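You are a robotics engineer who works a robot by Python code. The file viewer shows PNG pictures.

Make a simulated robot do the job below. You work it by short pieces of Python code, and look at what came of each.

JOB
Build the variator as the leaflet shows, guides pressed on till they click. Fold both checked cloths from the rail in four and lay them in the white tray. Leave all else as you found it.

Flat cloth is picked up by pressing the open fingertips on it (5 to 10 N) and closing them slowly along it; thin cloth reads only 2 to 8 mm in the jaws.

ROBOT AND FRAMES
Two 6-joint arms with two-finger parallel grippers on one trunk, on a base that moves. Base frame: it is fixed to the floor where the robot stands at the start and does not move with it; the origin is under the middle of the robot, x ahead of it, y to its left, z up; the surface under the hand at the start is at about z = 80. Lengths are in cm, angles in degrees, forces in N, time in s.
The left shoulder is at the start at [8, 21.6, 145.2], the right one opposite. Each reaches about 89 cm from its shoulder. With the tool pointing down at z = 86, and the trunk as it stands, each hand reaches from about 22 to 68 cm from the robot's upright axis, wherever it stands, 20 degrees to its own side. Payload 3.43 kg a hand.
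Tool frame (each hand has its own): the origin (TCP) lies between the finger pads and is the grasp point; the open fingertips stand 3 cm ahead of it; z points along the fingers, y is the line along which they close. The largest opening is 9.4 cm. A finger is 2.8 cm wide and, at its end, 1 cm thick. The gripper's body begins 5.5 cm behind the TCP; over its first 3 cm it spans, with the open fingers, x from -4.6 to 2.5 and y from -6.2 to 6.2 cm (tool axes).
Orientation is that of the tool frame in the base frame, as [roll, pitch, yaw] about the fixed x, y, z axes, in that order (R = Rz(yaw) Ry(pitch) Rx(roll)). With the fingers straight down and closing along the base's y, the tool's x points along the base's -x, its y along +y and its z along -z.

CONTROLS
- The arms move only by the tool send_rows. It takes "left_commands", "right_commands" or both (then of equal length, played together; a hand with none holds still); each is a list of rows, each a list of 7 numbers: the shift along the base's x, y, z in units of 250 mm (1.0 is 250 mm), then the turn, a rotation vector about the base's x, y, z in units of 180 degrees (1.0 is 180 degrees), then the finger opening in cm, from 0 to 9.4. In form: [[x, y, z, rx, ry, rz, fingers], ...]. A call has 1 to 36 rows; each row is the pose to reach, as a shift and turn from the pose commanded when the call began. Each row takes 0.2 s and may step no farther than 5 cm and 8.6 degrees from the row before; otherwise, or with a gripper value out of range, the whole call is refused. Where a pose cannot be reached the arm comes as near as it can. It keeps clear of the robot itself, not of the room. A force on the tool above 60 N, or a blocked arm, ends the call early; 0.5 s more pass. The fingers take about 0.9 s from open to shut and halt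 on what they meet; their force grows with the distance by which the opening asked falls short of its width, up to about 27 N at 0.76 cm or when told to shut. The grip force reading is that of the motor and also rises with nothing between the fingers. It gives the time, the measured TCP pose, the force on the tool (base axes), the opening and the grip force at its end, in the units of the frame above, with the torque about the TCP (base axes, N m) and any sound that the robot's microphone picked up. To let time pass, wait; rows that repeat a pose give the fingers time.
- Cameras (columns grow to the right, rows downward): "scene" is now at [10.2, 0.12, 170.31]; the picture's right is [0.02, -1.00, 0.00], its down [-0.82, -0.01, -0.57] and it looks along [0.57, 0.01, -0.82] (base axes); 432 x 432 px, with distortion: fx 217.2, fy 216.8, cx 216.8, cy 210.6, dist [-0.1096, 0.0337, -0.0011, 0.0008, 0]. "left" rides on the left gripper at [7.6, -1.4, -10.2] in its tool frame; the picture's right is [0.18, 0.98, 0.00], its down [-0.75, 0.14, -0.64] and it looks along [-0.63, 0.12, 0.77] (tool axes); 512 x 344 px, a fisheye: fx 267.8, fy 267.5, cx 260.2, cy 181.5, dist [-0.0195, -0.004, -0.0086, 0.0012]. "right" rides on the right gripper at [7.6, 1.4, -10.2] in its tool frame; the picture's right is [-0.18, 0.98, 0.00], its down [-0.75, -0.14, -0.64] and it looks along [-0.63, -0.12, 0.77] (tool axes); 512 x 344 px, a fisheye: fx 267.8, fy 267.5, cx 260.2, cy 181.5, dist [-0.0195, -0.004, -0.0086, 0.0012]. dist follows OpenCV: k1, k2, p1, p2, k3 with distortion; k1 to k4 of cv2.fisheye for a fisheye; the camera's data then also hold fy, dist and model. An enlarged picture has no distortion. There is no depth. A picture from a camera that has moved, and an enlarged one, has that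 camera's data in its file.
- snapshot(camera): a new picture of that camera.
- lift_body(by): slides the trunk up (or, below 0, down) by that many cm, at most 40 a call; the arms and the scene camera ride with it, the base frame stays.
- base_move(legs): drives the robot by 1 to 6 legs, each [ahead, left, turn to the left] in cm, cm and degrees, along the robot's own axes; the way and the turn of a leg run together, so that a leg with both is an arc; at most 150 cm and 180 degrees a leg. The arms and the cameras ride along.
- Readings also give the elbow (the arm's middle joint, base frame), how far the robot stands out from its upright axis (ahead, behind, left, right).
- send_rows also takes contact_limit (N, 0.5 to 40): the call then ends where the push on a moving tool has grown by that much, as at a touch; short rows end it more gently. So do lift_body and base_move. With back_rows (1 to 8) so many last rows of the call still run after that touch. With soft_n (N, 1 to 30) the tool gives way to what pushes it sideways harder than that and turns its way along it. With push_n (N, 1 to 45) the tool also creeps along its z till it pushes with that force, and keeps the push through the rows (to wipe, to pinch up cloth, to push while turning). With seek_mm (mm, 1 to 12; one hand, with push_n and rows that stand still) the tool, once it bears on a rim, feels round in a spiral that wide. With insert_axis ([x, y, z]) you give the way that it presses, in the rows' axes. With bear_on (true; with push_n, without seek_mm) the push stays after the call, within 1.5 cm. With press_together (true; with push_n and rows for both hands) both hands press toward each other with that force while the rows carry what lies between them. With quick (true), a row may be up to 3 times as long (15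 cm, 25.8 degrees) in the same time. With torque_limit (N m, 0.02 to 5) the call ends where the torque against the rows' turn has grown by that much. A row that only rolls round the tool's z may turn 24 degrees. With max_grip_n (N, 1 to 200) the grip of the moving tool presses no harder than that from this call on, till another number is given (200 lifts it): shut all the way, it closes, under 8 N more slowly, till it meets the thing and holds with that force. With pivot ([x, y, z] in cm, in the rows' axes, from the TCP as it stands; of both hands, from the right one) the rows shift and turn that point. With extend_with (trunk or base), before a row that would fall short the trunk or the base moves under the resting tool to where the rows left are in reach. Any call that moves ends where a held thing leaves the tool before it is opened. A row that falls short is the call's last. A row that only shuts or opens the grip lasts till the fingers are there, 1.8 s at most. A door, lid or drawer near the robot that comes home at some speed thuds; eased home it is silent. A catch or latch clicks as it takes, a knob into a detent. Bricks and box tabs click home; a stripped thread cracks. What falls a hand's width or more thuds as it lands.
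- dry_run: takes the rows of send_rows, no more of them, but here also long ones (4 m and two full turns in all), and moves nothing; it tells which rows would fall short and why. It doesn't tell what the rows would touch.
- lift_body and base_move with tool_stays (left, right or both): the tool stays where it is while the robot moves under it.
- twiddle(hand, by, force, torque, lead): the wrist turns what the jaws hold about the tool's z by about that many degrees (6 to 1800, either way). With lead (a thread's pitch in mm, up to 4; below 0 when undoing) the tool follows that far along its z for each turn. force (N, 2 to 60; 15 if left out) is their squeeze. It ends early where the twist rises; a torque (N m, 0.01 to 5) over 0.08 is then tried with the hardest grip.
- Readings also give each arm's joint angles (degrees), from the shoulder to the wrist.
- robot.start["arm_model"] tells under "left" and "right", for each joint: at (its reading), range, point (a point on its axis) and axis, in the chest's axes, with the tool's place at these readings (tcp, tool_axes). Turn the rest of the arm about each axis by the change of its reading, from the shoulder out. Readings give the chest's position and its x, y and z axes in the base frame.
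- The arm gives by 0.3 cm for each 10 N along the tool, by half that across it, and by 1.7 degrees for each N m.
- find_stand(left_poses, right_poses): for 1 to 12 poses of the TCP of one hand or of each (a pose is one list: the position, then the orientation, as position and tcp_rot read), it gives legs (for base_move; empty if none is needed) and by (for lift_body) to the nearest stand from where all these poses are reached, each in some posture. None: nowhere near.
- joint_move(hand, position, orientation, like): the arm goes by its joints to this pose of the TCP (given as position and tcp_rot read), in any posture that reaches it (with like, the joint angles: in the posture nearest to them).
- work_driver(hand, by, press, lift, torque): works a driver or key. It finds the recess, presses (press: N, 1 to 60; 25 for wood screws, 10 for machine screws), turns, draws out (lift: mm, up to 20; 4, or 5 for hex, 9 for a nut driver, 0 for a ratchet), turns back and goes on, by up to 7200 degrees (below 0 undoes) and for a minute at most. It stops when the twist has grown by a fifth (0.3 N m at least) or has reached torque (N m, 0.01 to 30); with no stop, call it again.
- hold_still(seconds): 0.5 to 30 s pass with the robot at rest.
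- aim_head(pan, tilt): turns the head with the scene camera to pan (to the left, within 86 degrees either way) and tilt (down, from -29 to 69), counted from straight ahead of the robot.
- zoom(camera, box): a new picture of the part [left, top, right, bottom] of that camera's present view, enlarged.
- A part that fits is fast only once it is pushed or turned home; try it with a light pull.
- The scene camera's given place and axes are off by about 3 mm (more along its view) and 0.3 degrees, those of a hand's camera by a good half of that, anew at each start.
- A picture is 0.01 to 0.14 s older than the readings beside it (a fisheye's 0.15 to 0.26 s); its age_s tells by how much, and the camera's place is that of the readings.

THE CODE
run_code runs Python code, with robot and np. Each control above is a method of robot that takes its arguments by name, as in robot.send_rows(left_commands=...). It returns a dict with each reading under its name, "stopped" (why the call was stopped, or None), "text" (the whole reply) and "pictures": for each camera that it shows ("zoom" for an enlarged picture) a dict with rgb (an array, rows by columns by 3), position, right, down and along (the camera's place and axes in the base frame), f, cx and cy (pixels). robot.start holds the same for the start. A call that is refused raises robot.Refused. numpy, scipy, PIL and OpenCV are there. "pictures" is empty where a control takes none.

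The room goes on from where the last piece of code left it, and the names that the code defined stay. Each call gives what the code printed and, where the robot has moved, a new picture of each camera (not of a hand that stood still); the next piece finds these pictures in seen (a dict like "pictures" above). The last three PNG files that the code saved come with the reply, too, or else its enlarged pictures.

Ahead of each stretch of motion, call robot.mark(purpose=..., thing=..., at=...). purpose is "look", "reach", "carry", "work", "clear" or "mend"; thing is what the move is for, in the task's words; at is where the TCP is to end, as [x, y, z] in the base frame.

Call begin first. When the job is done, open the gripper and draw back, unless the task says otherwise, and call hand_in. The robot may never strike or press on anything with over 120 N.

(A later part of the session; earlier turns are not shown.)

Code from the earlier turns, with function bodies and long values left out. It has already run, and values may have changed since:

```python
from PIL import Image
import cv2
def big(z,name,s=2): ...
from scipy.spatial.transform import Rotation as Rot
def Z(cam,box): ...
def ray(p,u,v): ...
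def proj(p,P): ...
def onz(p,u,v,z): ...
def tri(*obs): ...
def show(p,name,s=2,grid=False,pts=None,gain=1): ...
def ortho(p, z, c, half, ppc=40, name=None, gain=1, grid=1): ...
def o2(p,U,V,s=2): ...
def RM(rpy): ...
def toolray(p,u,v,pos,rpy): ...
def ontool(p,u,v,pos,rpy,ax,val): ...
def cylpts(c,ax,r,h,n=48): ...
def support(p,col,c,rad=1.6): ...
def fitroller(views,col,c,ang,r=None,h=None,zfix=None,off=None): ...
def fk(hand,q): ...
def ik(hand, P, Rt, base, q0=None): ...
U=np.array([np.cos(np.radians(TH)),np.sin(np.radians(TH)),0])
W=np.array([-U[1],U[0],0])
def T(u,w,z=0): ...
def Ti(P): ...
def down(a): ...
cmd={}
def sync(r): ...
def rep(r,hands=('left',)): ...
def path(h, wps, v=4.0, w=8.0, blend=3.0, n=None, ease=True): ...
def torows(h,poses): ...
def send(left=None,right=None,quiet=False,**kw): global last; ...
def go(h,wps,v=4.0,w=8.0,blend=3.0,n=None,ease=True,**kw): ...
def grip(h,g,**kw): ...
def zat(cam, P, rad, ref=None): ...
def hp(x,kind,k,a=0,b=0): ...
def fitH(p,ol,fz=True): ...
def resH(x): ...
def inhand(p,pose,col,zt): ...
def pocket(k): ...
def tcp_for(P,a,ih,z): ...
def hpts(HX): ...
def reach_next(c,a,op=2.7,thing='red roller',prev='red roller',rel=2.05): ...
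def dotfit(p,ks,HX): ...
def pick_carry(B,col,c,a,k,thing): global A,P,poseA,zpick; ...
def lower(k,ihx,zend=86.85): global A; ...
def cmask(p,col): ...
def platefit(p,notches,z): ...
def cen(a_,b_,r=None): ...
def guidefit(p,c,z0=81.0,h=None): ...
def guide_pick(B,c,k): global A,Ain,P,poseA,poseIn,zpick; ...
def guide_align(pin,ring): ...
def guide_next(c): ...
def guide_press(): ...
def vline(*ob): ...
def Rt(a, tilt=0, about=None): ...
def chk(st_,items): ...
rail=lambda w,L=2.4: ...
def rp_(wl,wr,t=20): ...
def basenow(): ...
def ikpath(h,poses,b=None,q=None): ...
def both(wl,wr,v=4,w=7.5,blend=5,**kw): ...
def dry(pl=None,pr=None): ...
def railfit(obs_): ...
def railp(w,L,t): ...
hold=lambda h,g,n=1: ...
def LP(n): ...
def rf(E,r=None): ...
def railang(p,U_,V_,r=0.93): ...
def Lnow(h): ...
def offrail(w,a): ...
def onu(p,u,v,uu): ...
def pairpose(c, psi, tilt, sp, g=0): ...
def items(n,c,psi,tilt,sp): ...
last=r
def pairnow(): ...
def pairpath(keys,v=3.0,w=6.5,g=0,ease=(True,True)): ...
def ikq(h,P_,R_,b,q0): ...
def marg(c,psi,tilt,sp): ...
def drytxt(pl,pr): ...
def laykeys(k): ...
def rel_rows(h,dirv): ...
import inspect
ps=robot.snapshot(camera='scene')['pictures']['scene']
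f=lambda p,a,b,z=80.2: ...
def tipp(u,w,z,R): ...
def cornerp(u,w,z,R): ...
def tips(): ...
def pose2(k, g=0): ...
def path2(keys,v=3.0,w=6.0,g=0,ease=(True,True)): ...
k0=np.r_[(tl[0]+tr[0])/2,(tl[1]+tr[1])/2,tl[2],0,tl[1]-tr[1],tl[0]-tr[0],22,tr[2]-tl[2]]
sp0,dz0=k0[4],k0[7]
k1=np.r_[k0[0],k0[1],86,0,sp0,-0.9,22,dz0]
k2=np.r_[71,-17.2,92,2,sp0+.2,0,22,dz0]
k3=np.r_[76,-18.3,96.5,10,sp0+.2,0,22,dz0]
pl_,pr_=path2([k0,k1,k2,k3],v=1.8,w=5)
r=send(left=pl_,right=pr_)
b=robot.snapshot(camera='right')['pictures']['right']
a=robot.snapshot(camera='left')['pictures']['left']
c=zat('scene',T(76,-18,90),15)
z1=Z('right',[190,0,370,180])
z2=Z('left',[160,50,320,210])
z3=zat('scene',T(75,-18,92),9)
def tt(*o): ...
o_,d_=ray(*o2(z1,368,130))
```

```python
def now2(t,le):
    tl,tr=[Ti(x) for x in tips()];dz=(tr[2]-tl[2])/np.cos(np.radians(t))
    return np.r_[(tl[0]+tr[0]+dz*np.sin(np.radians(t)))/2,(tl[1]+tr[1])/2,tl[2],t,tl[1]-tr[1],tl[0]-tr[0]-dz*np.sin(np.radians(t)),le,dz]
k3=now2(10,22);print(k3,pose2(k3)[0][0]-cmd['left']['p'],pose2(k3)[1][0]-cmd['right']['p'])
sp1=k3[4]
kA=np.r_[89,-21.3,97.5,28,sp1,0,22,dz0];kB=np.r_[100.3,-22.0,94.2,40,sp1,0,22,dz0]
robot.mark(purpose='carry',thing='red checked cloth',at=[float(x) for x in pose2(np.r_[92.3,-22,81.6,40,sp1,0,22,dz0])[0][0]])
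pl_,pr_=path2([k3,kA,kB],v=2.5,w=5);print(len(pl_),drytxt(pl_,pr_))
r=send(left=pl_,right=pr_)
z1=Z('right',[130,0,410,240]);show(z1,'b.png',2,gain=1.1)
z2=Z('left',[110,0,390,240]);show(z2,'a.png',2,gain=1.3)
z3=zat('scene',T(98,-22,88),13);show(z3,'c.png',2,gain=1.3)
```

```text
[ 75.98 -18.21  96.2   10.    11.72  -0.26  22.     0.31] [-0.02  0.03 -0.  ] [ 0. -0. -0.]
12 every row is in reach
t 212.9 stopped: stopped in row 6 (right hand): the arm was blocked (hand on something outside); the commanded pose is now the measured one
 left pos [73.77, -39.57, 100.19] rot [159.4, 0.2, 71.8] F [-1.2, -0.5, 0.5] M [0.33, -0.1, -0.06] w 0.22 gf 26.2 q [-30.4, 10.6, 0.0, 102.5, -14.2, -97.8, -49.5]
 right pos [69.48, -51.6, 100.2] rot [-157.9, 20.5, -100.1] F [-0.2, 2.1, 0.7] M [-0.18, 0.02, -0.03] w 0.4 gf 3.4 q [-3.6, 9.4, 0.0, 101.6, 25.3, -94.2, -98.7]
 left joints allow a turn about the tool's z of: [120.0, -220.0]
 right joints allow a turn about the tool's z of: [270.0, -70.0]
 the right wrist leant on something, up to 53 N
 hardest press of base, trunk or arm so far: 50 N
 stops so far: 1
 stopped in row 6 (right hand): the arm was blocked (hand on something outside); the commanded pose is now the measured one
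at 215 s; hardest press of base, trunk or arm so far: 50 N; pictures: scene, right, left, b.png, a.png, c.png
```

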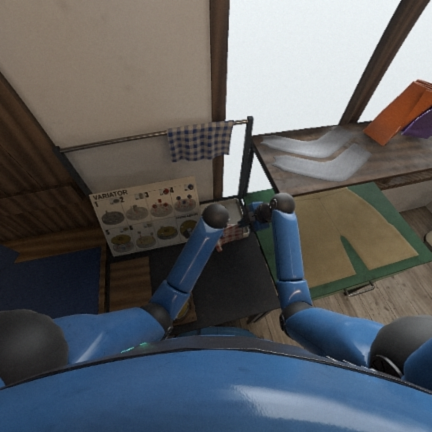

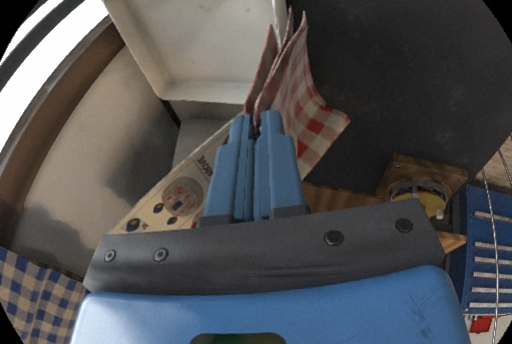

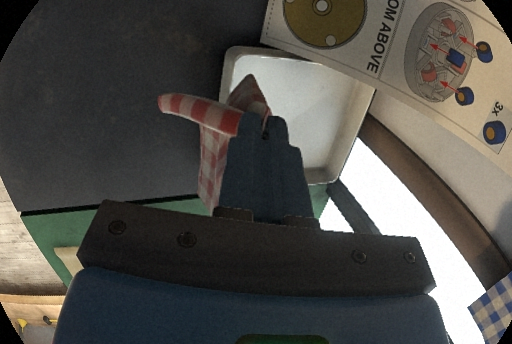

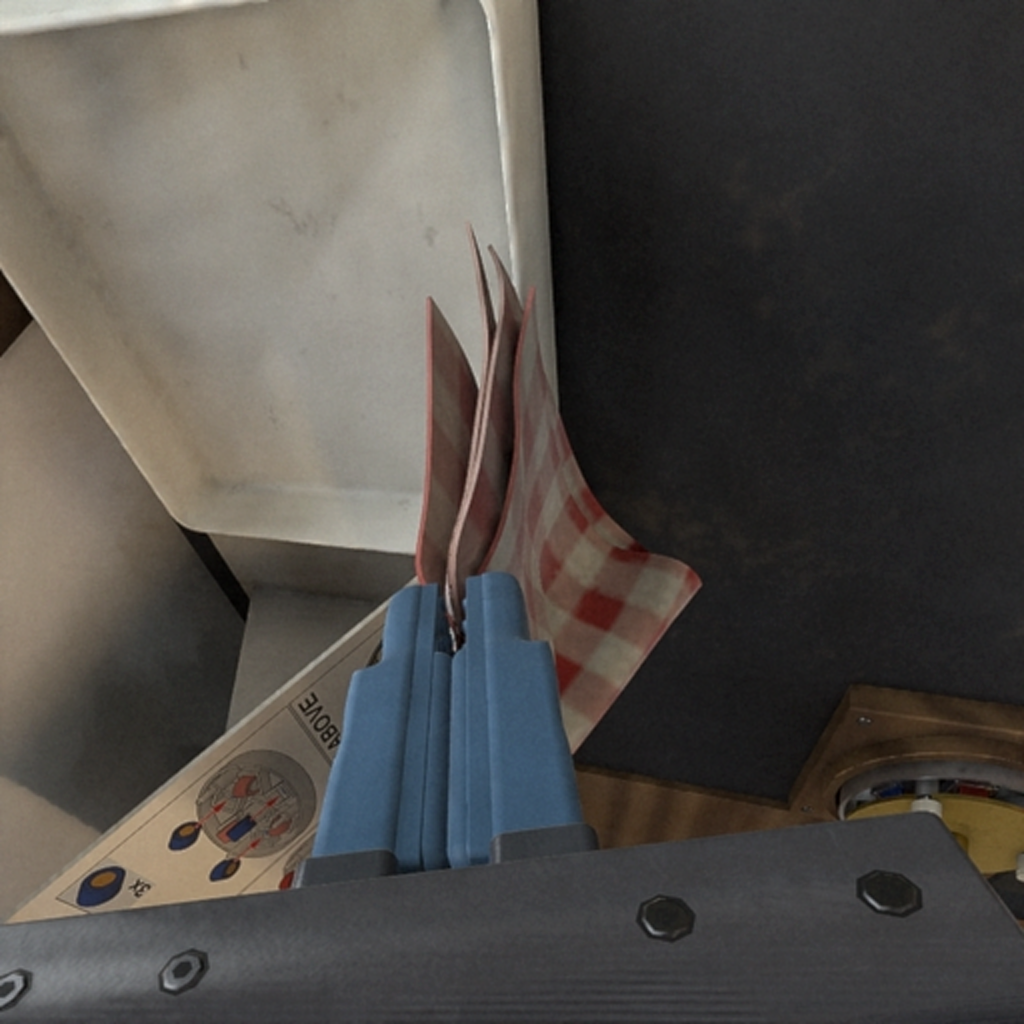

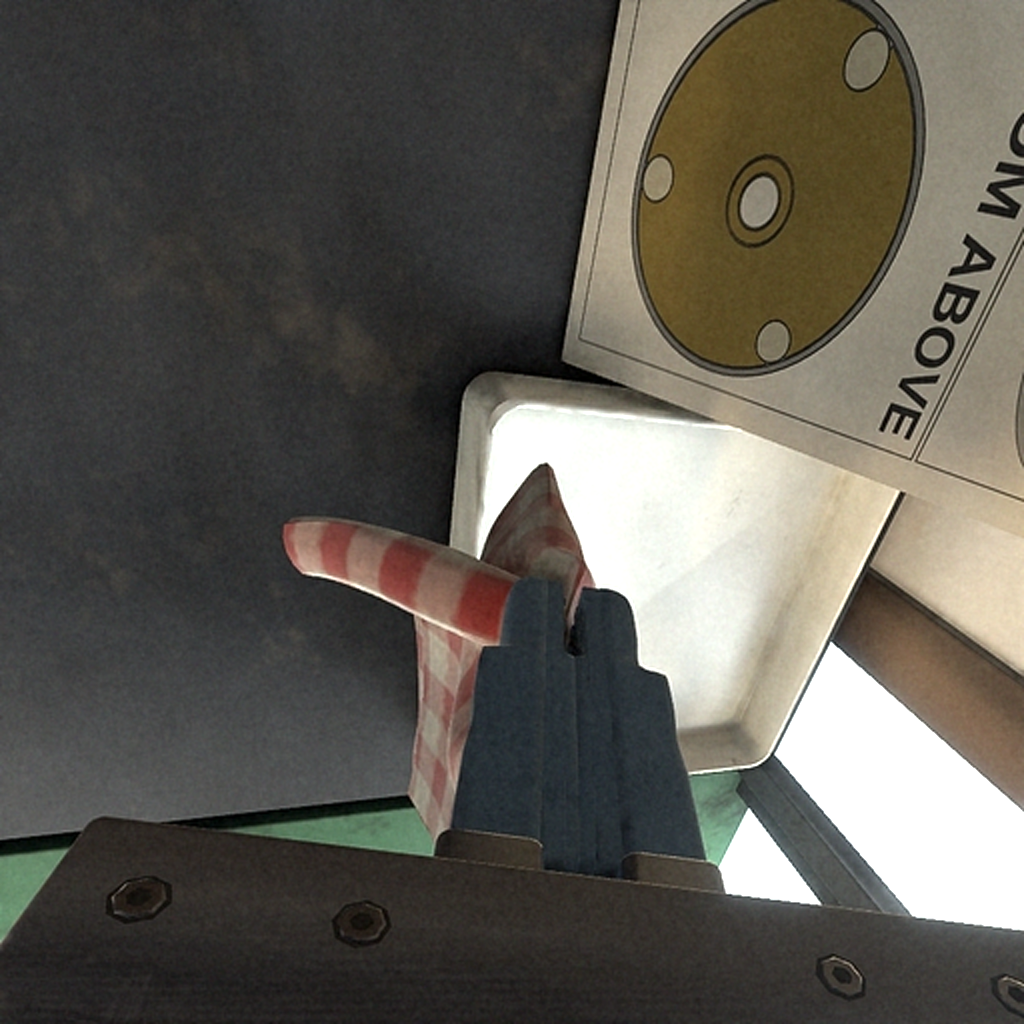

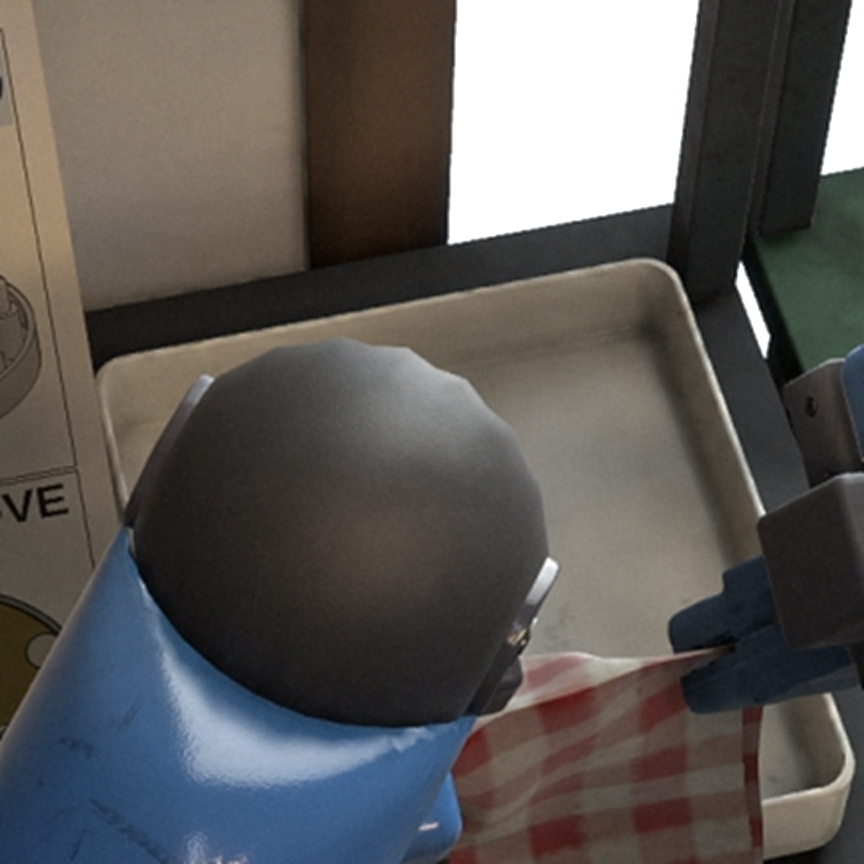

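```python
s1=Z('scene',[235,110,355,230]);show(s1,'a.png',2,gain=1.4)
p0=robot.start['pictures']['scene'];show(p0,'b.png',2,gain=1.3)
s2=robot.snapshot(camera='scene')['pictures']['scene'];show(s2,'c.png',2,gain=1.3)
print(p0['position'],s2['position'])
print([Ti(t) for t in tips()], Ti(np.array(last['right_elbow'])))
import os;print(sorted(os.listdir('.'))[:80])
```

```text
[ 10.2    0.12 170.31] [ 38.43 -20.22 170.32]
[array([ 83.52, -14.41,  97.38]), array([ 83.15, -26.05,  97.6 ])] [ 45.12 -29.42 110.1 ]
['.link', '.mark', '.new', '.shown', 'a.png', 'b.png', 'c.png', 'l.png', 'now.json', 'pics', 'printed.txt', 'r.png', 'r2.png', 'r3.png', 's.png']
at 215 s; hardest press of base, trunk or arm so far: 50 N; pictures: a.png, b.png, c.png
```

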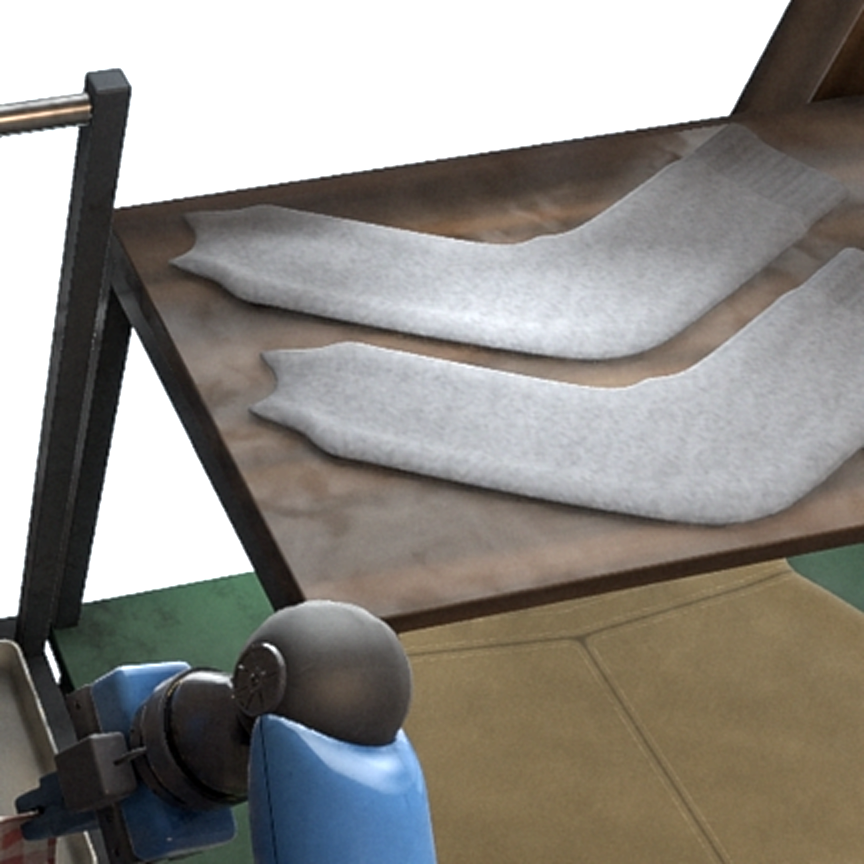

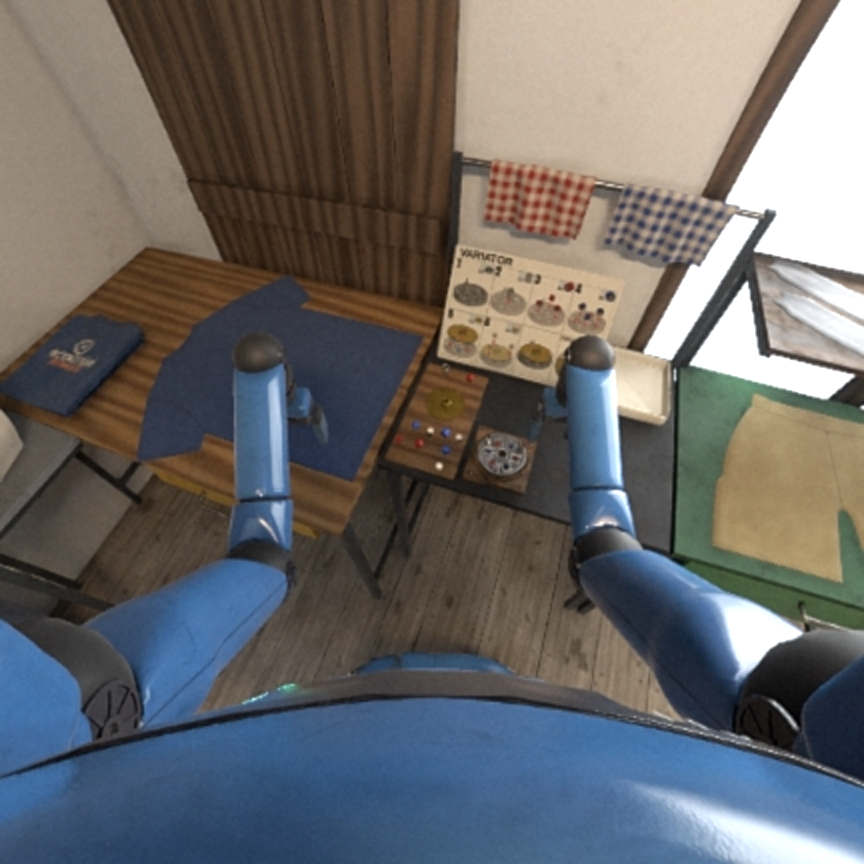

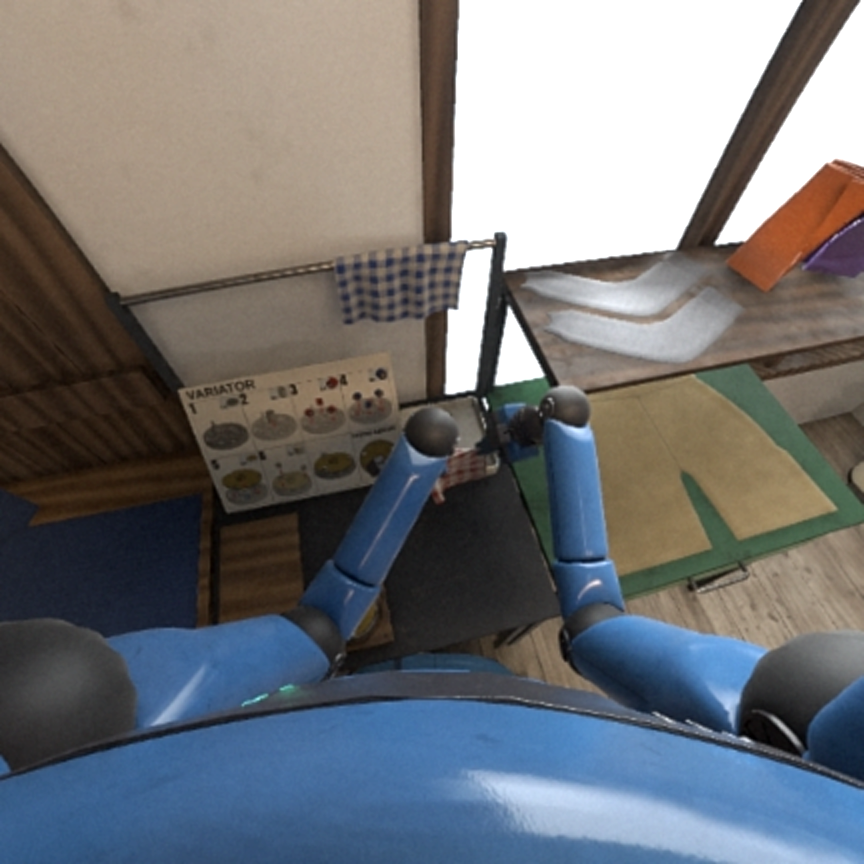

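```python
def crop(p,box,name,s=8,gain=1.3):
    im=p['rgb'][box[1]:box[3],box[0]:box[2]];im=cv2.resize(im,None,fx=s,fy=s,interpolation=cv2.INTER_CUBIC)
    Image.fromarray(np.clip(im*gain,0,255).astype(np.uint8)).save(name)
crop(p0,[330,100,432,200],'a.png');crop(ps,[230,115,330,215],'b.png')
am=robot.start['arm_model'];print(am['right'])
```

```text
{'at': [3.01, 24.58, 0.0, 81.91, 0.09, -106.49, -2.75], 'range': [[-107.0, 107.0], [-66.0, 124.0], [0.0, 0.0], [2.0, 147.0], [-164.0, 164.0], [-115.0, 115.0], [-172.0, 172.0]], 'point': [[7.96, -21.56, 10.21], [7.96, -21.56, 0.02], [12.48, -21.8, -9.86], [26.39, -22.53, -31.39], [37.17, -23.1, -32.05], [57.84, -24.19, -25.92], [57.85, -24.17, -32.92]], 'axis': [[0.0003, 0.0, -1.0], [-0.0525, -0.9986, 0.0], [0.0, 0.0, 0.0], [-0.0525, -0.9986, 0.0], [0.9575, -0.0503, 0.2842], [-0.052, -0.9986, -0.0016], [0.0005, 0.0016, -1.0]], 'slides': [False, False, False, False, False, False, False], 'tcp': [57.85, -24.15, -46.42], 'tool_axes': [[-1.0, 0.0041, -0.0005], [0.0041, 1.0, 0.0016], [0.0005, 0.0016, -1.0]]}
at 215 s; hardest press of base, trunk or arm so far: 50 N; pictures: a.png, b.png
```

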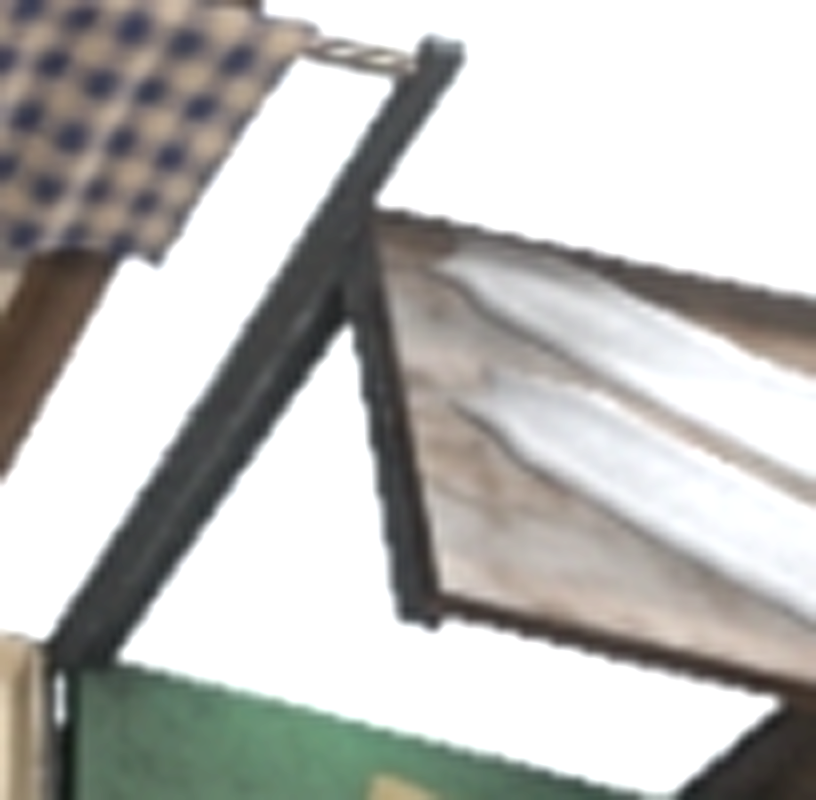

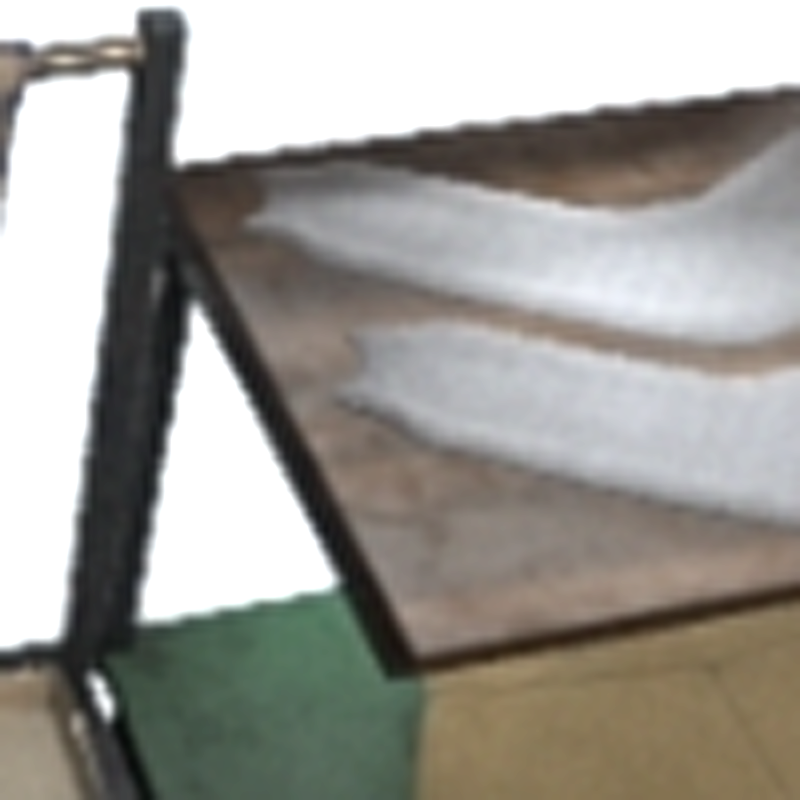

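```python
cA=lambda x,y:(p0,330+(x+.5)/8-.5,100+(y+.5)/8-.5);cB=lambda x,y:(ps,230+(x+.5)/8-.5,115+(y+.5)/8-.5)
print('front top',tt(cA(442,596),cB(420,656)));print('front bottom',tt(cA(400,615),cB(385,676)));print('back top',tt(cA(375,208),cB(176,170)))
print('sock tips',tt(cA(452,402),cB(338,395)),tt(cA(432,265),cB(245,220)))
print('now',[np.round(proj(s1,tri(cA(*a_),cB(*b_))[0])*2) for a_,b_ in (((452,402),(338,395)),((432,265),(245,220)))])
def wrist(p,R): return Ti(p-R[:,2]*20.5)
print('wrist now',wrist(cmd['right']['p'],cmd['right']['R']))
print([np.round(wrist(x[0],x[1]),1) for x in pr_])
# radius of the wrist ball
Pw=cmd['right']['p']-cmd['right']['R'][:,2]*20.5;print(proj(s1,Pw)*2, 'cm per px',np.linalg.norm(Pw-s1['position'])/s1['f']/2)
```

```text
front top (array([ 79.32, -36.59, 116.84]), [0.0, 0.0])
front bottom (array([ 80.26, -36.11, 114.5 ]), [0.051, 0.051])
back top (array([110.27, -36.44, 117.33]), [0.145, 0.145])
sock tips (array([ 93.17, -38.26, 117.63]), [0.074, 0.074]) (array([105.95, -38.8 , 117.22]), [0.116, 0.116])
now [array([251., 405.]), array([176., 254.])]
wrist now [ 75.48 -34.86 117.99]
[array([ 72.6, -33.1, 118.1]), array([ 73.3, -33.6, 118.3]), array([ 74.4, -34.4, 118.3]), array([ 75.6, -35. , 118.1]), array([ 76.9, -35.5, 117.6]), array([ 78.3, -35.9, 117.1]), array([ 79.9, -36.2, 116.4]), array([ 81.5, -36.4, 115.3]), array([ 83.1, -36.5, 114. ]), array([ 84.7, -36.6, 112.5]), array([ 85.7, -36.7, 111.5]), array([ 86.1, -36.7, 111.1])]
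[324.76 684.45] cm per px 0.046254435514406896
at 215 s; hardest press of base, trunk or arm so far: 50 N; pictures: none, as the robot has not moved
```

```python
def boxd(P,lo,hi): return np.linalg.norm(np.maximum(0,np.maximum(np.array(lo)-P,P-np.array(hi))),axis=-1)
def handpts(h,p,R,g):
    s=1 if h=='right' else -1
    S=[((0,0,-20.5),4.2),((0,0,-16),3.8),((0,0,-12),3.8),((8.3,1.4*s,-11.2),2.9),((5,0.7*s,-13),2.0),((-3.4,0,-11),2.2)]
    S+=[((x,y,z),0.2) for x in (-2.5,2.5) for y in (-6.2,-3,0,3,6.2) for z in (-5.5,-8.5)]+[((-4.6,y,z),0.2) for y in (-2,2) for z in (-7,-11)]
    S+=[((x,sy*(g/2+th),z),0.05) for x in (-1.4,1.4) for sy in (1,-1) for z,th in ((3,0),(2.8,1),(1,1.2),(0.9,1.7),(-1,1.9),(-3,2.1),(-5,2.3))]
    return np.array([Ti(p+R@np.array(q)) for q,r_ in S]),np.array([r_ for q,r_ in S])
def leafd(P):
    a_=np.array([89.3,80]);e=np.array([14.4,27.]);l=np.linalg.norm(e);e/=l;n=np.array([-e[1],e[0]])
    q=P[:,[0,2]]-a_;return boxd(np.c_[q@e,q@n,P[:,1]],[0,-0.5,-12],[l,0,31])
OBS={'shelf':lambda P:boxd(P,[79.3,-150,114.2],[111,-36.1,117.6]),'post':lambda P:boxd(P,[106.2,-39,80],[111,-31.5,127.8]),'leaflet':leafd,
 'rim':lambda P:np.minimum.reduce([boxd(P,[85.8,-32.5,80],[86.3,-12.6,83.5]),boxd(P,[105.8,-32.5,80],[106.3,-12.6,83.5]),boxd(P,[85.8,-32.5,80],[106.3,-32,83.5]),boxd(P,[85.8,-13.1,80],[106.3,-12.6,83.5])]),
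 'wall':lambda P:111.3-P[:,0],'jig':lambda P:boxd(P,[55,-2.2,80],[69.3,13,86.8]),'bench':lambda P:boxd(P,[52.4,-150,76],[111,33,80])}
def clear(h,poses):
    out={}
    for i,(p,R,g) in enumerate(poses):
        P,rr=handpts(h,p,R,g)
        for k,fn in OBS.items():
            d=fn(P)-rr;j=int(np.argmin(d))
            if k not in out or d[j]<out[k][0]: out[k]=(round(float(d[j]),1),i,j)
    print(h,{k:v for k,v in out.items() if v[0]<6})
sync(last);cmd['left']['g']=cmd['right']['g']=0
print(cmd['right']['R'][:,2]@U,cmd['right']['R'][:,2]@W,cmd['left']['R'][:,2]@U)
kn=now2(20.6,22);print(kn,pose2(kn)[1][0]-cmd['right']['p'],np.degrees(Rot.from_matrix(pose2(kn)[1][1]@cmd['right']['R'].T).magnitude()))
k4=np.r_[83.3,-20.0,97.0,23,11.6,0,11,0.15];k5=np.r_[90,-20.9,96.5,31,11.6,0,4,0];kB=np.r_[100.3,-21.6,94.2,40,11.6,0,4,0];kC=np.r_[92.3,-21.8,81.6,40,11.6,0,4,0]
pl_,pr_=path2([kn,k4,k5,kB],v=2.5,w=5);print(len(pl_),drytxt(pl_,pr_));clear('left',pl_);clear('right',pr_)
print([round(float((OBS['shelf'](handpts('right',*x)[0])-handpts('right',*x)[1]).min()),1) for x in pr_])
a_,b_=path2([kB,kC],g=2.4);clear('left',a_);clear('right',b_)
```

```text
0.32609800102200703 0.3748202513496975 0.3518468153056968
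[ 83.37 -20.23  97.38  20.6   11.64   0.29  22.     0.23] [-0.  0.  0.] 0.10622027674358343
12 every row is in reach
left {'leaflet': (2.3, 9, 52)}
right {'shelf': (0.2, 0, 0), 'post': (5.8, 11, 52)}
[0.2, 1.2, 2.8, 3.2, 3.2, 3.5, 3.5, 3.2, 3.1, 3.0, 3.1, 3.2]
left {'leaflet': (2.4, 1, 53), 'rim': (0.5, 7, 42), 'bench': (0.3, 7, 38)}
right {'shelf': (3.3, 0, 0), 'post': (5.4, 0, 52), 'rim': (0.4, 7, 49), 'bench': (0.2, 7, 45)}
at 215 s; hardest press of base, trunk or arm so far: 50 N; pictures: scene
```

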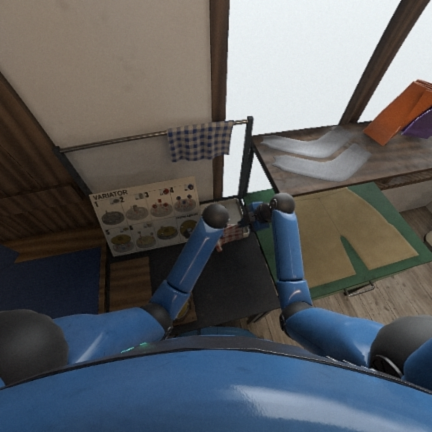

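```python
robot.mark(purpose='mend',thing='red checked cloth',at=[float(x) for x in pose2(k4)[1][0]])
robot.mark(purpose='carry',thing='red checked cloth',at=[float(x) for x in pose2(kC)[0][0]])
r=send(left=pl_,right=pr_)
z1=Z('right',[130,0,410,240]);show(z1,'b.png',2,gain=1.1)
z2=Z('left',[110,0,390,240]);show(z2,'a.png',2,gain=1.1)
z3=zat('scene',T(98,-22,88),13);show(z3,'c.png',2,gain=1.3)
```

```text
t 218.3 stopped: None
 left pos [88.3, -45.84, 96.36] rot [140.3, 0.1, 71.8] F [-1.5, -0.3, -0.2] M [0.15, -0.13, -0.12] w 0.22 gf 27.2 q [-23.6, 22.6, 0.0, 72.2, -25.6, -63.8, -47.5]
 right pos [84.83, -57.11, 96.49] rot [-140.3, 3.3, -105.5] F [0.0, 1.8, -0.5] M [-0.23, 0.11, -0.18] w 0.4 gf 2.9 q [-12.2, 23.5, 0.0, 71.0, 6.5, -55.1, -95.0]
 left joints allow a turn about the tool's z of: [120.0, -220.0]
 right joints allow a turn about the tool's z of: [260.0, -70.0]
 the right wrist leant on something, up to 15 N
 hardest press of base, trunk or arm so far: 50 N
 stops so far: 1
at 219 s; hardest press of base, trunk or arm so far: 50 N; pictures: scene, right, left, b.png, a.png, c.png
```

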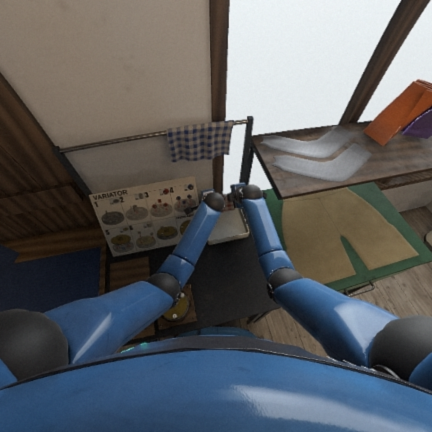

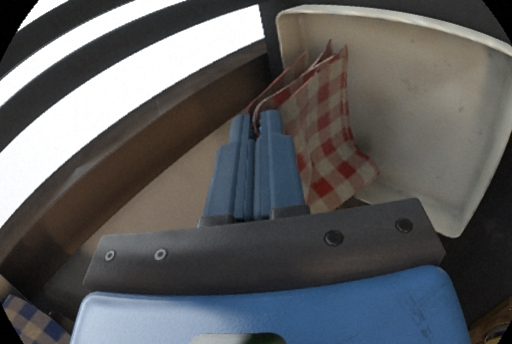

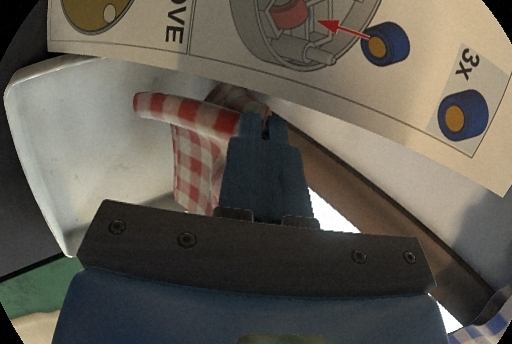

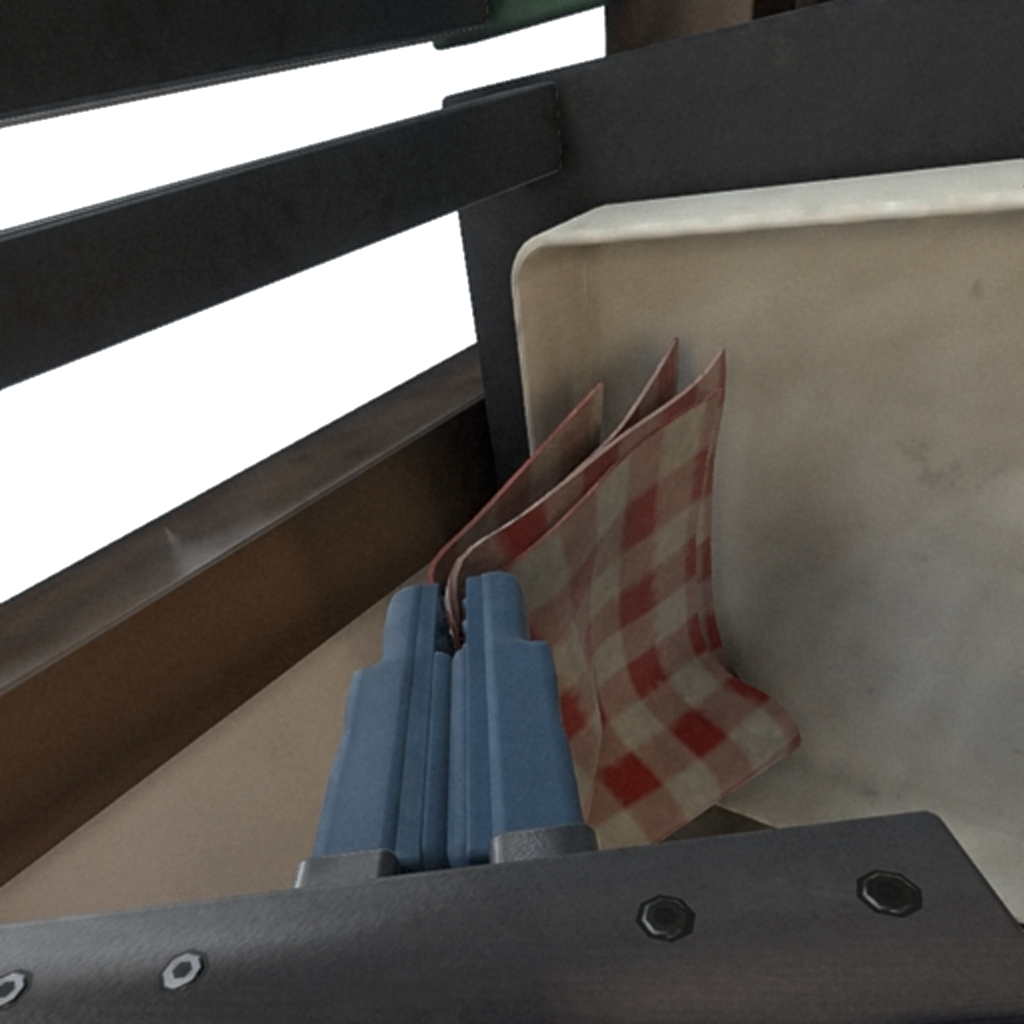

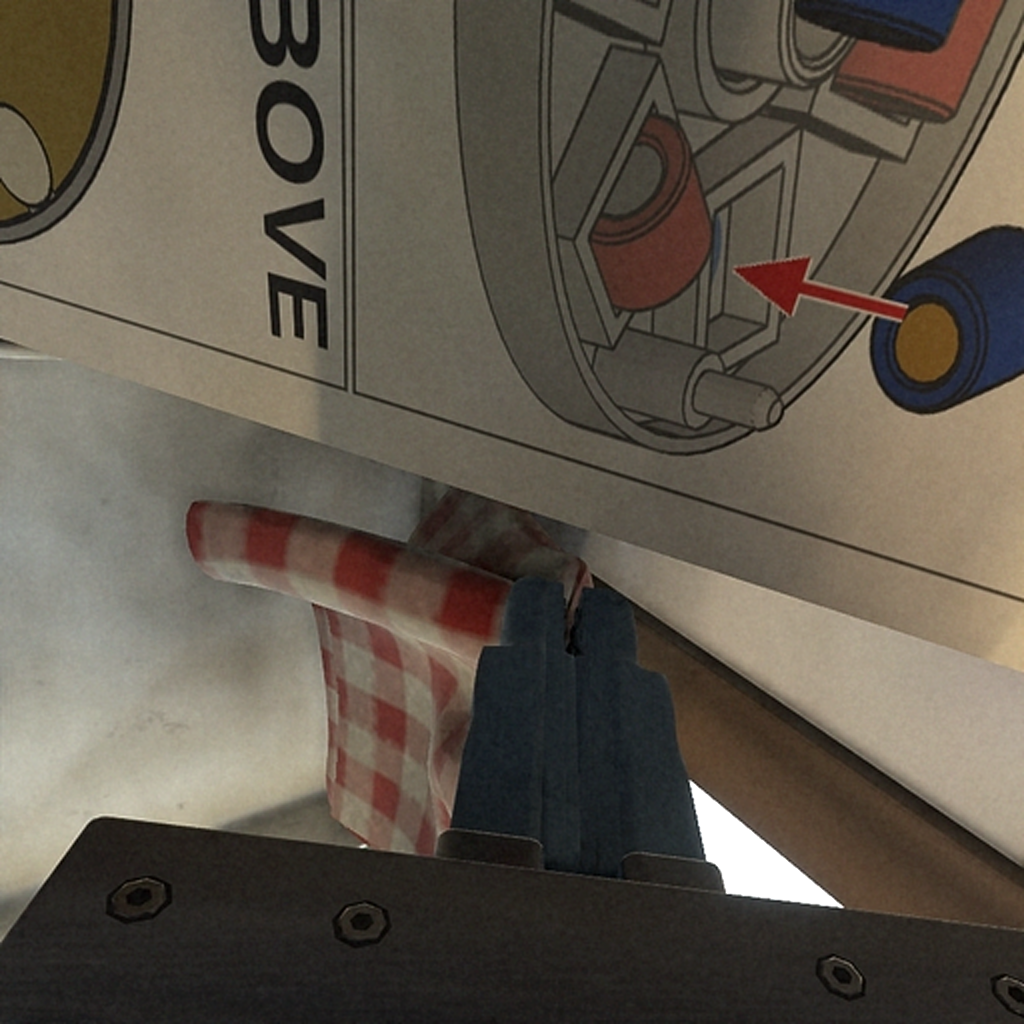

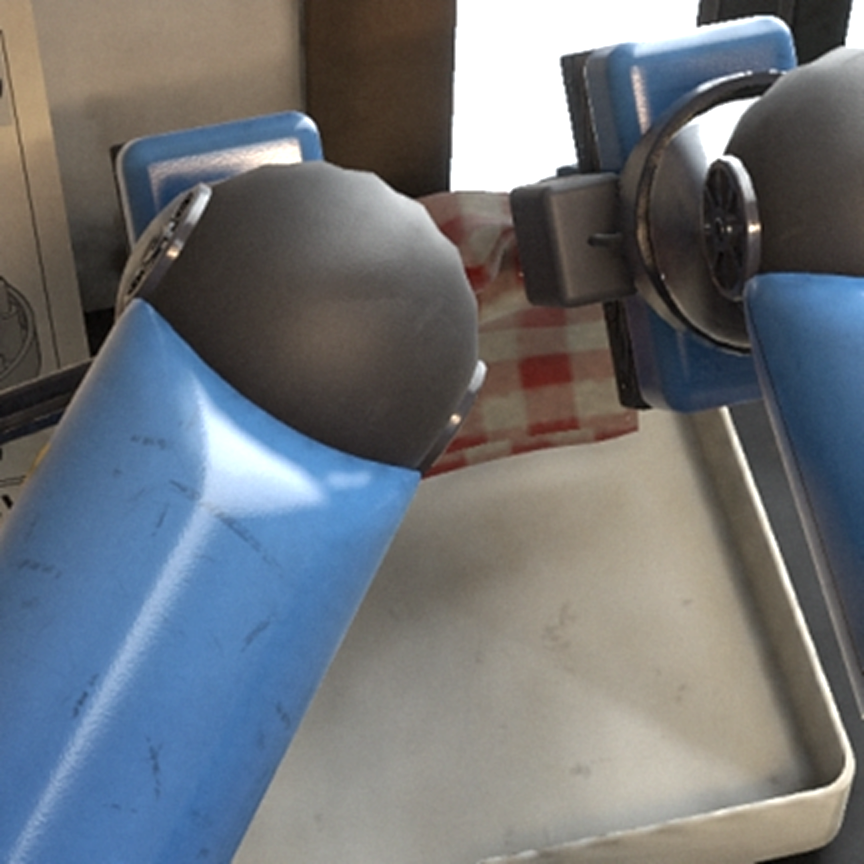

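```python
print('flare',tt(o2(z2,188,525),o2(z1,800,742)))
print('near inner free',tt(o2(z1,724,348),o2(z2,331,815),o2(z3,637,430)))
print([Ti(x) for x in tips()],Ti(np.array(last['right_elbow'])))
print('tray floor / rim', f(z3,850,770,83.5),f(z3,800,780,80.3),f(z1,520,255,83.5),f(z1,600,245,80.3))
pl3=robot.snapshot(camera='left')['pictures']['left'];pr3=robot.snapshot(camera='right')['pictures']['right']
rim=[T(u,w,83.5) for u in (85.8,106.3) for w in (-12.6,-32.5)]+[T(u,w,80.3) for u in (87,105) for w in (-13.8,-31.3)]
show(pl3,'a.png',2,pts=rim);show(pr3,'b.png',2,pts=rim)
```

```text
flare (array([ 95.91, -17.25,  83.24]), [0.033, 0.033])
near inner free (array([ 99.55, -29.65,  83.59]), [0.283, 0.233, 0.445])
[array([100.3, -15.8,  94.2]), array([100.3, -27.4,  94.2])] [ 53.47 -28.24 113.5 ]
tray floor / rim [ 86.34 -32.1   83.5 ] [ 87.95 -31.41  80.3 ] [105.71 -32.24  83.5 ] [105.06 -31.72  80.3 ]
at 219 s; hardest press of base, trunk or arm so far: 50 N; pictures: a.png, b.png
```

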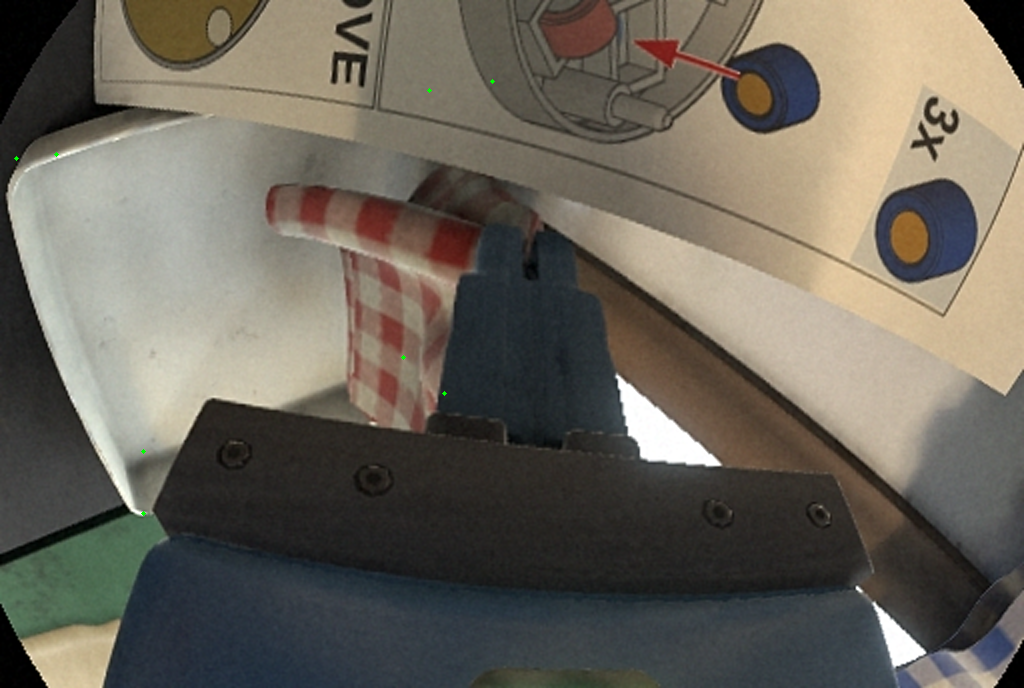

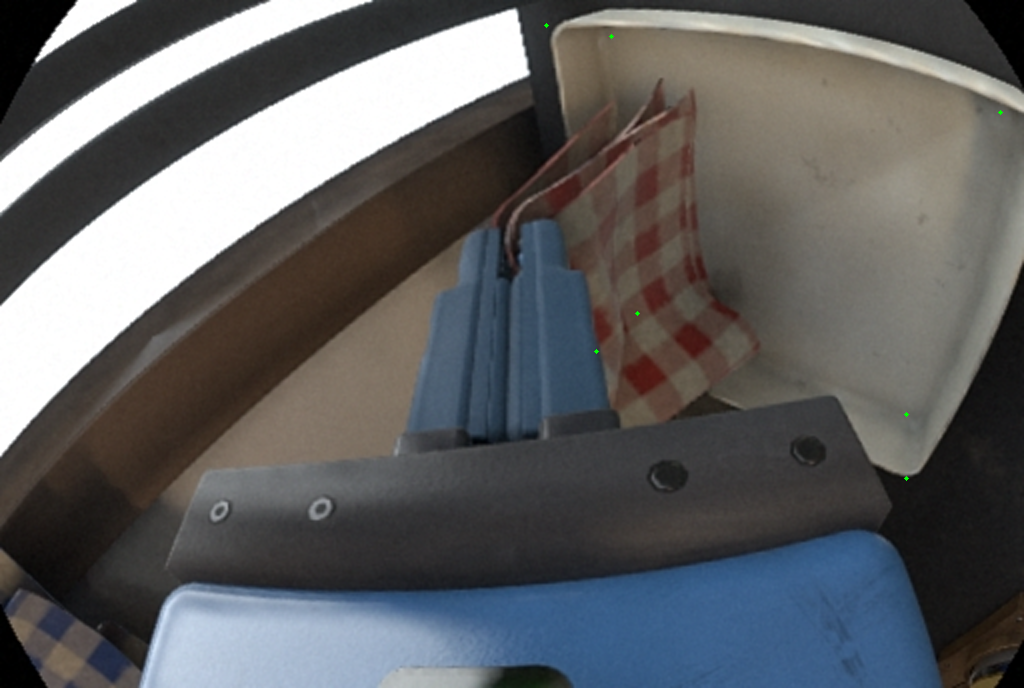

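```python
K=lambda u,z,t,w=-21.7:np.r_[u,w,z,t,11.6,0,4,0]
keys1=[kB,K(102.8,93.9,45),K(103.8,92.6,48),K(103.4,91.6,48),K(99.6,91.5,44),K(95.5,90.3,38)]
keys2=[K(95.5,90.3,38),K(92,87,31),K(90.7,82.0,25)]
pl_,pr_=path2(keys1+keys2[1:],v=1.5,w=4);print(len(pl_),drytxt(pl_,pr_));clear('left',pl_);clear('right',pr_)
P,rr=zip(*[handpts('left',*x) for x in pl_]);print('camera-leaflet',[round(float((leafd(p)-r_)[3:5].min()),1) for p,r_ in zip(P,rr)])
a_,b_=pose2(keys2[-1],2.4);clear('left',[a_]);clear('right',[b_])
zc=zat('scene',T(93,-9,101),8);show(zc,'a.png',2,gain=1.6,pts=[cmd['left']['p']+cmd['left']['R']@np.array([8.3,-1.4,-11.2])])
```

```text
18 every row is in reach
left {'leaflet': (1.2, 3, 24), 'rim': (1.3, 15, 52), 'bench': (1.7, 17, 38)}
right {'shelf': (3.2, 0, 0), 'post': (3.1, 3, 52), 'rim': (1.6, 17, 48), 'bench': (1.6, 17, 45)}
camera-leaflet [7.4, 6.6, 5.3, 4.3, 4.6, 5.8, 7.0, 8.2, 9.1, 9.9, 10.6, 10.9, 11.0, 10.7, 10.2, 9.6, 9.2, 9.0]
left {'leaflet': (2.5, 0, 46), 'rim': (0.8, 0, 41), 'bench': (1.2, 0, 38)}
right {'rim': (0.7, 0, 48), 'bench': (1.1, 0, 45)}
at 219 s; hardest press of base, trunk or arm so far: 50 N; pictures: scene, a.png
```

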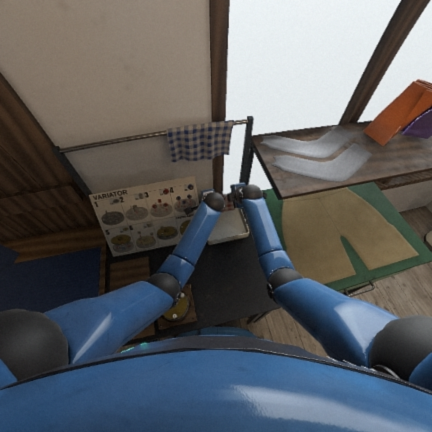

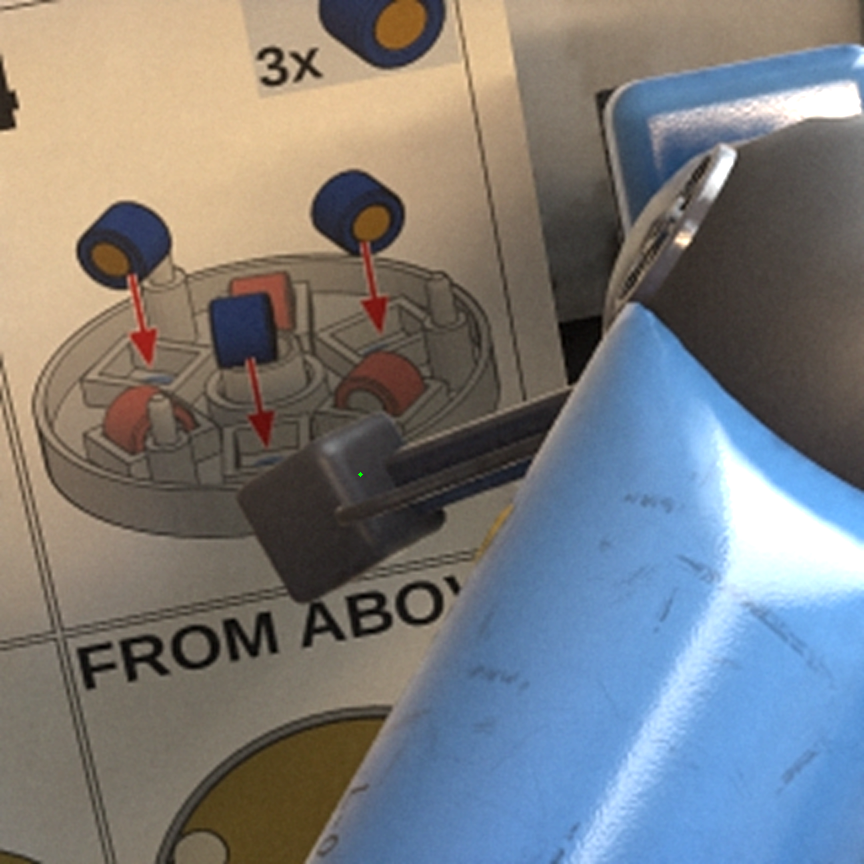

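```python
def onleaf(p,U_,V_):
    o_,d_=ray(*o2(p,U_,V_));o_=Ti(o_);d_=Ti(d_);n=np.array([-27,0,14.4]);s=(np.array([89.3,0,80])-o_)@n/(d_@n);return np.round(o_+d_*s,2)
print(onleaf(z2,200,400),onleaf(z2,1000,660),onleaf(zc,520,100))
K=lambda u,z,t,w=-22.0:np.r_[u,w,z,t,11.6,0,4,0]
keys1=[kB,K(102.8,93.9,45),K(103.8,92.6,47),K(103.4,91.6,47),K(99.6,91.5,44),K(95.5,90.3,38)]
pl_,pr_=path2(keys1,v=1.5,w=4);print(len(pl_))
r=send(left=pl_,right=pr_)
z1=robot.snapshot(camera='right')['pictures']['right'];show(z1,'b.png',2,gain=1.1)
z2=robot.snapshot(camera='left')['pictures']['left'];show(z2,'a.png',2,gain=1.1)
```

```text
[ 94.59 -12.12  89.91] [100.72 -11.92 101.42] [100.5  -11.92 101.  ]
11
t 221.2 stopped: None
 left pos [83.7, -44.68, 92.5] rot [141.9, 0.0, 71.7] F [0.3, -1.8, 0.5] M [0.39, 0.0, 0.04] w 0.22 gf 27.2 q [-27.2, 17.4, 0.0, 73.7, -26.9, -63.2, -42.7]
 right pos [80.15, -56.05, 92.63] rot [-142.0, 3.4, -105.8] F [0.3, 1.7, -0.2] M [-0.11, 0.12, 0.01] w 0.4 gf 2.4 q [-11.5, 16.2, 0.0, 75.7, 6.9, -54.3, -95.7]
 left joints allow a turn about the tool's z of: [130.0, -210.0]
 right joints allow a turn about the tool's z of: [260.0, -70.0]
 hardest press of base, trunk or arm so far: 50 N
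 stops so far: 1
at 222 s; hardest press of base, trunk or arm so far: 50 N; pictures: scene, right, left, b.png, a.png
```

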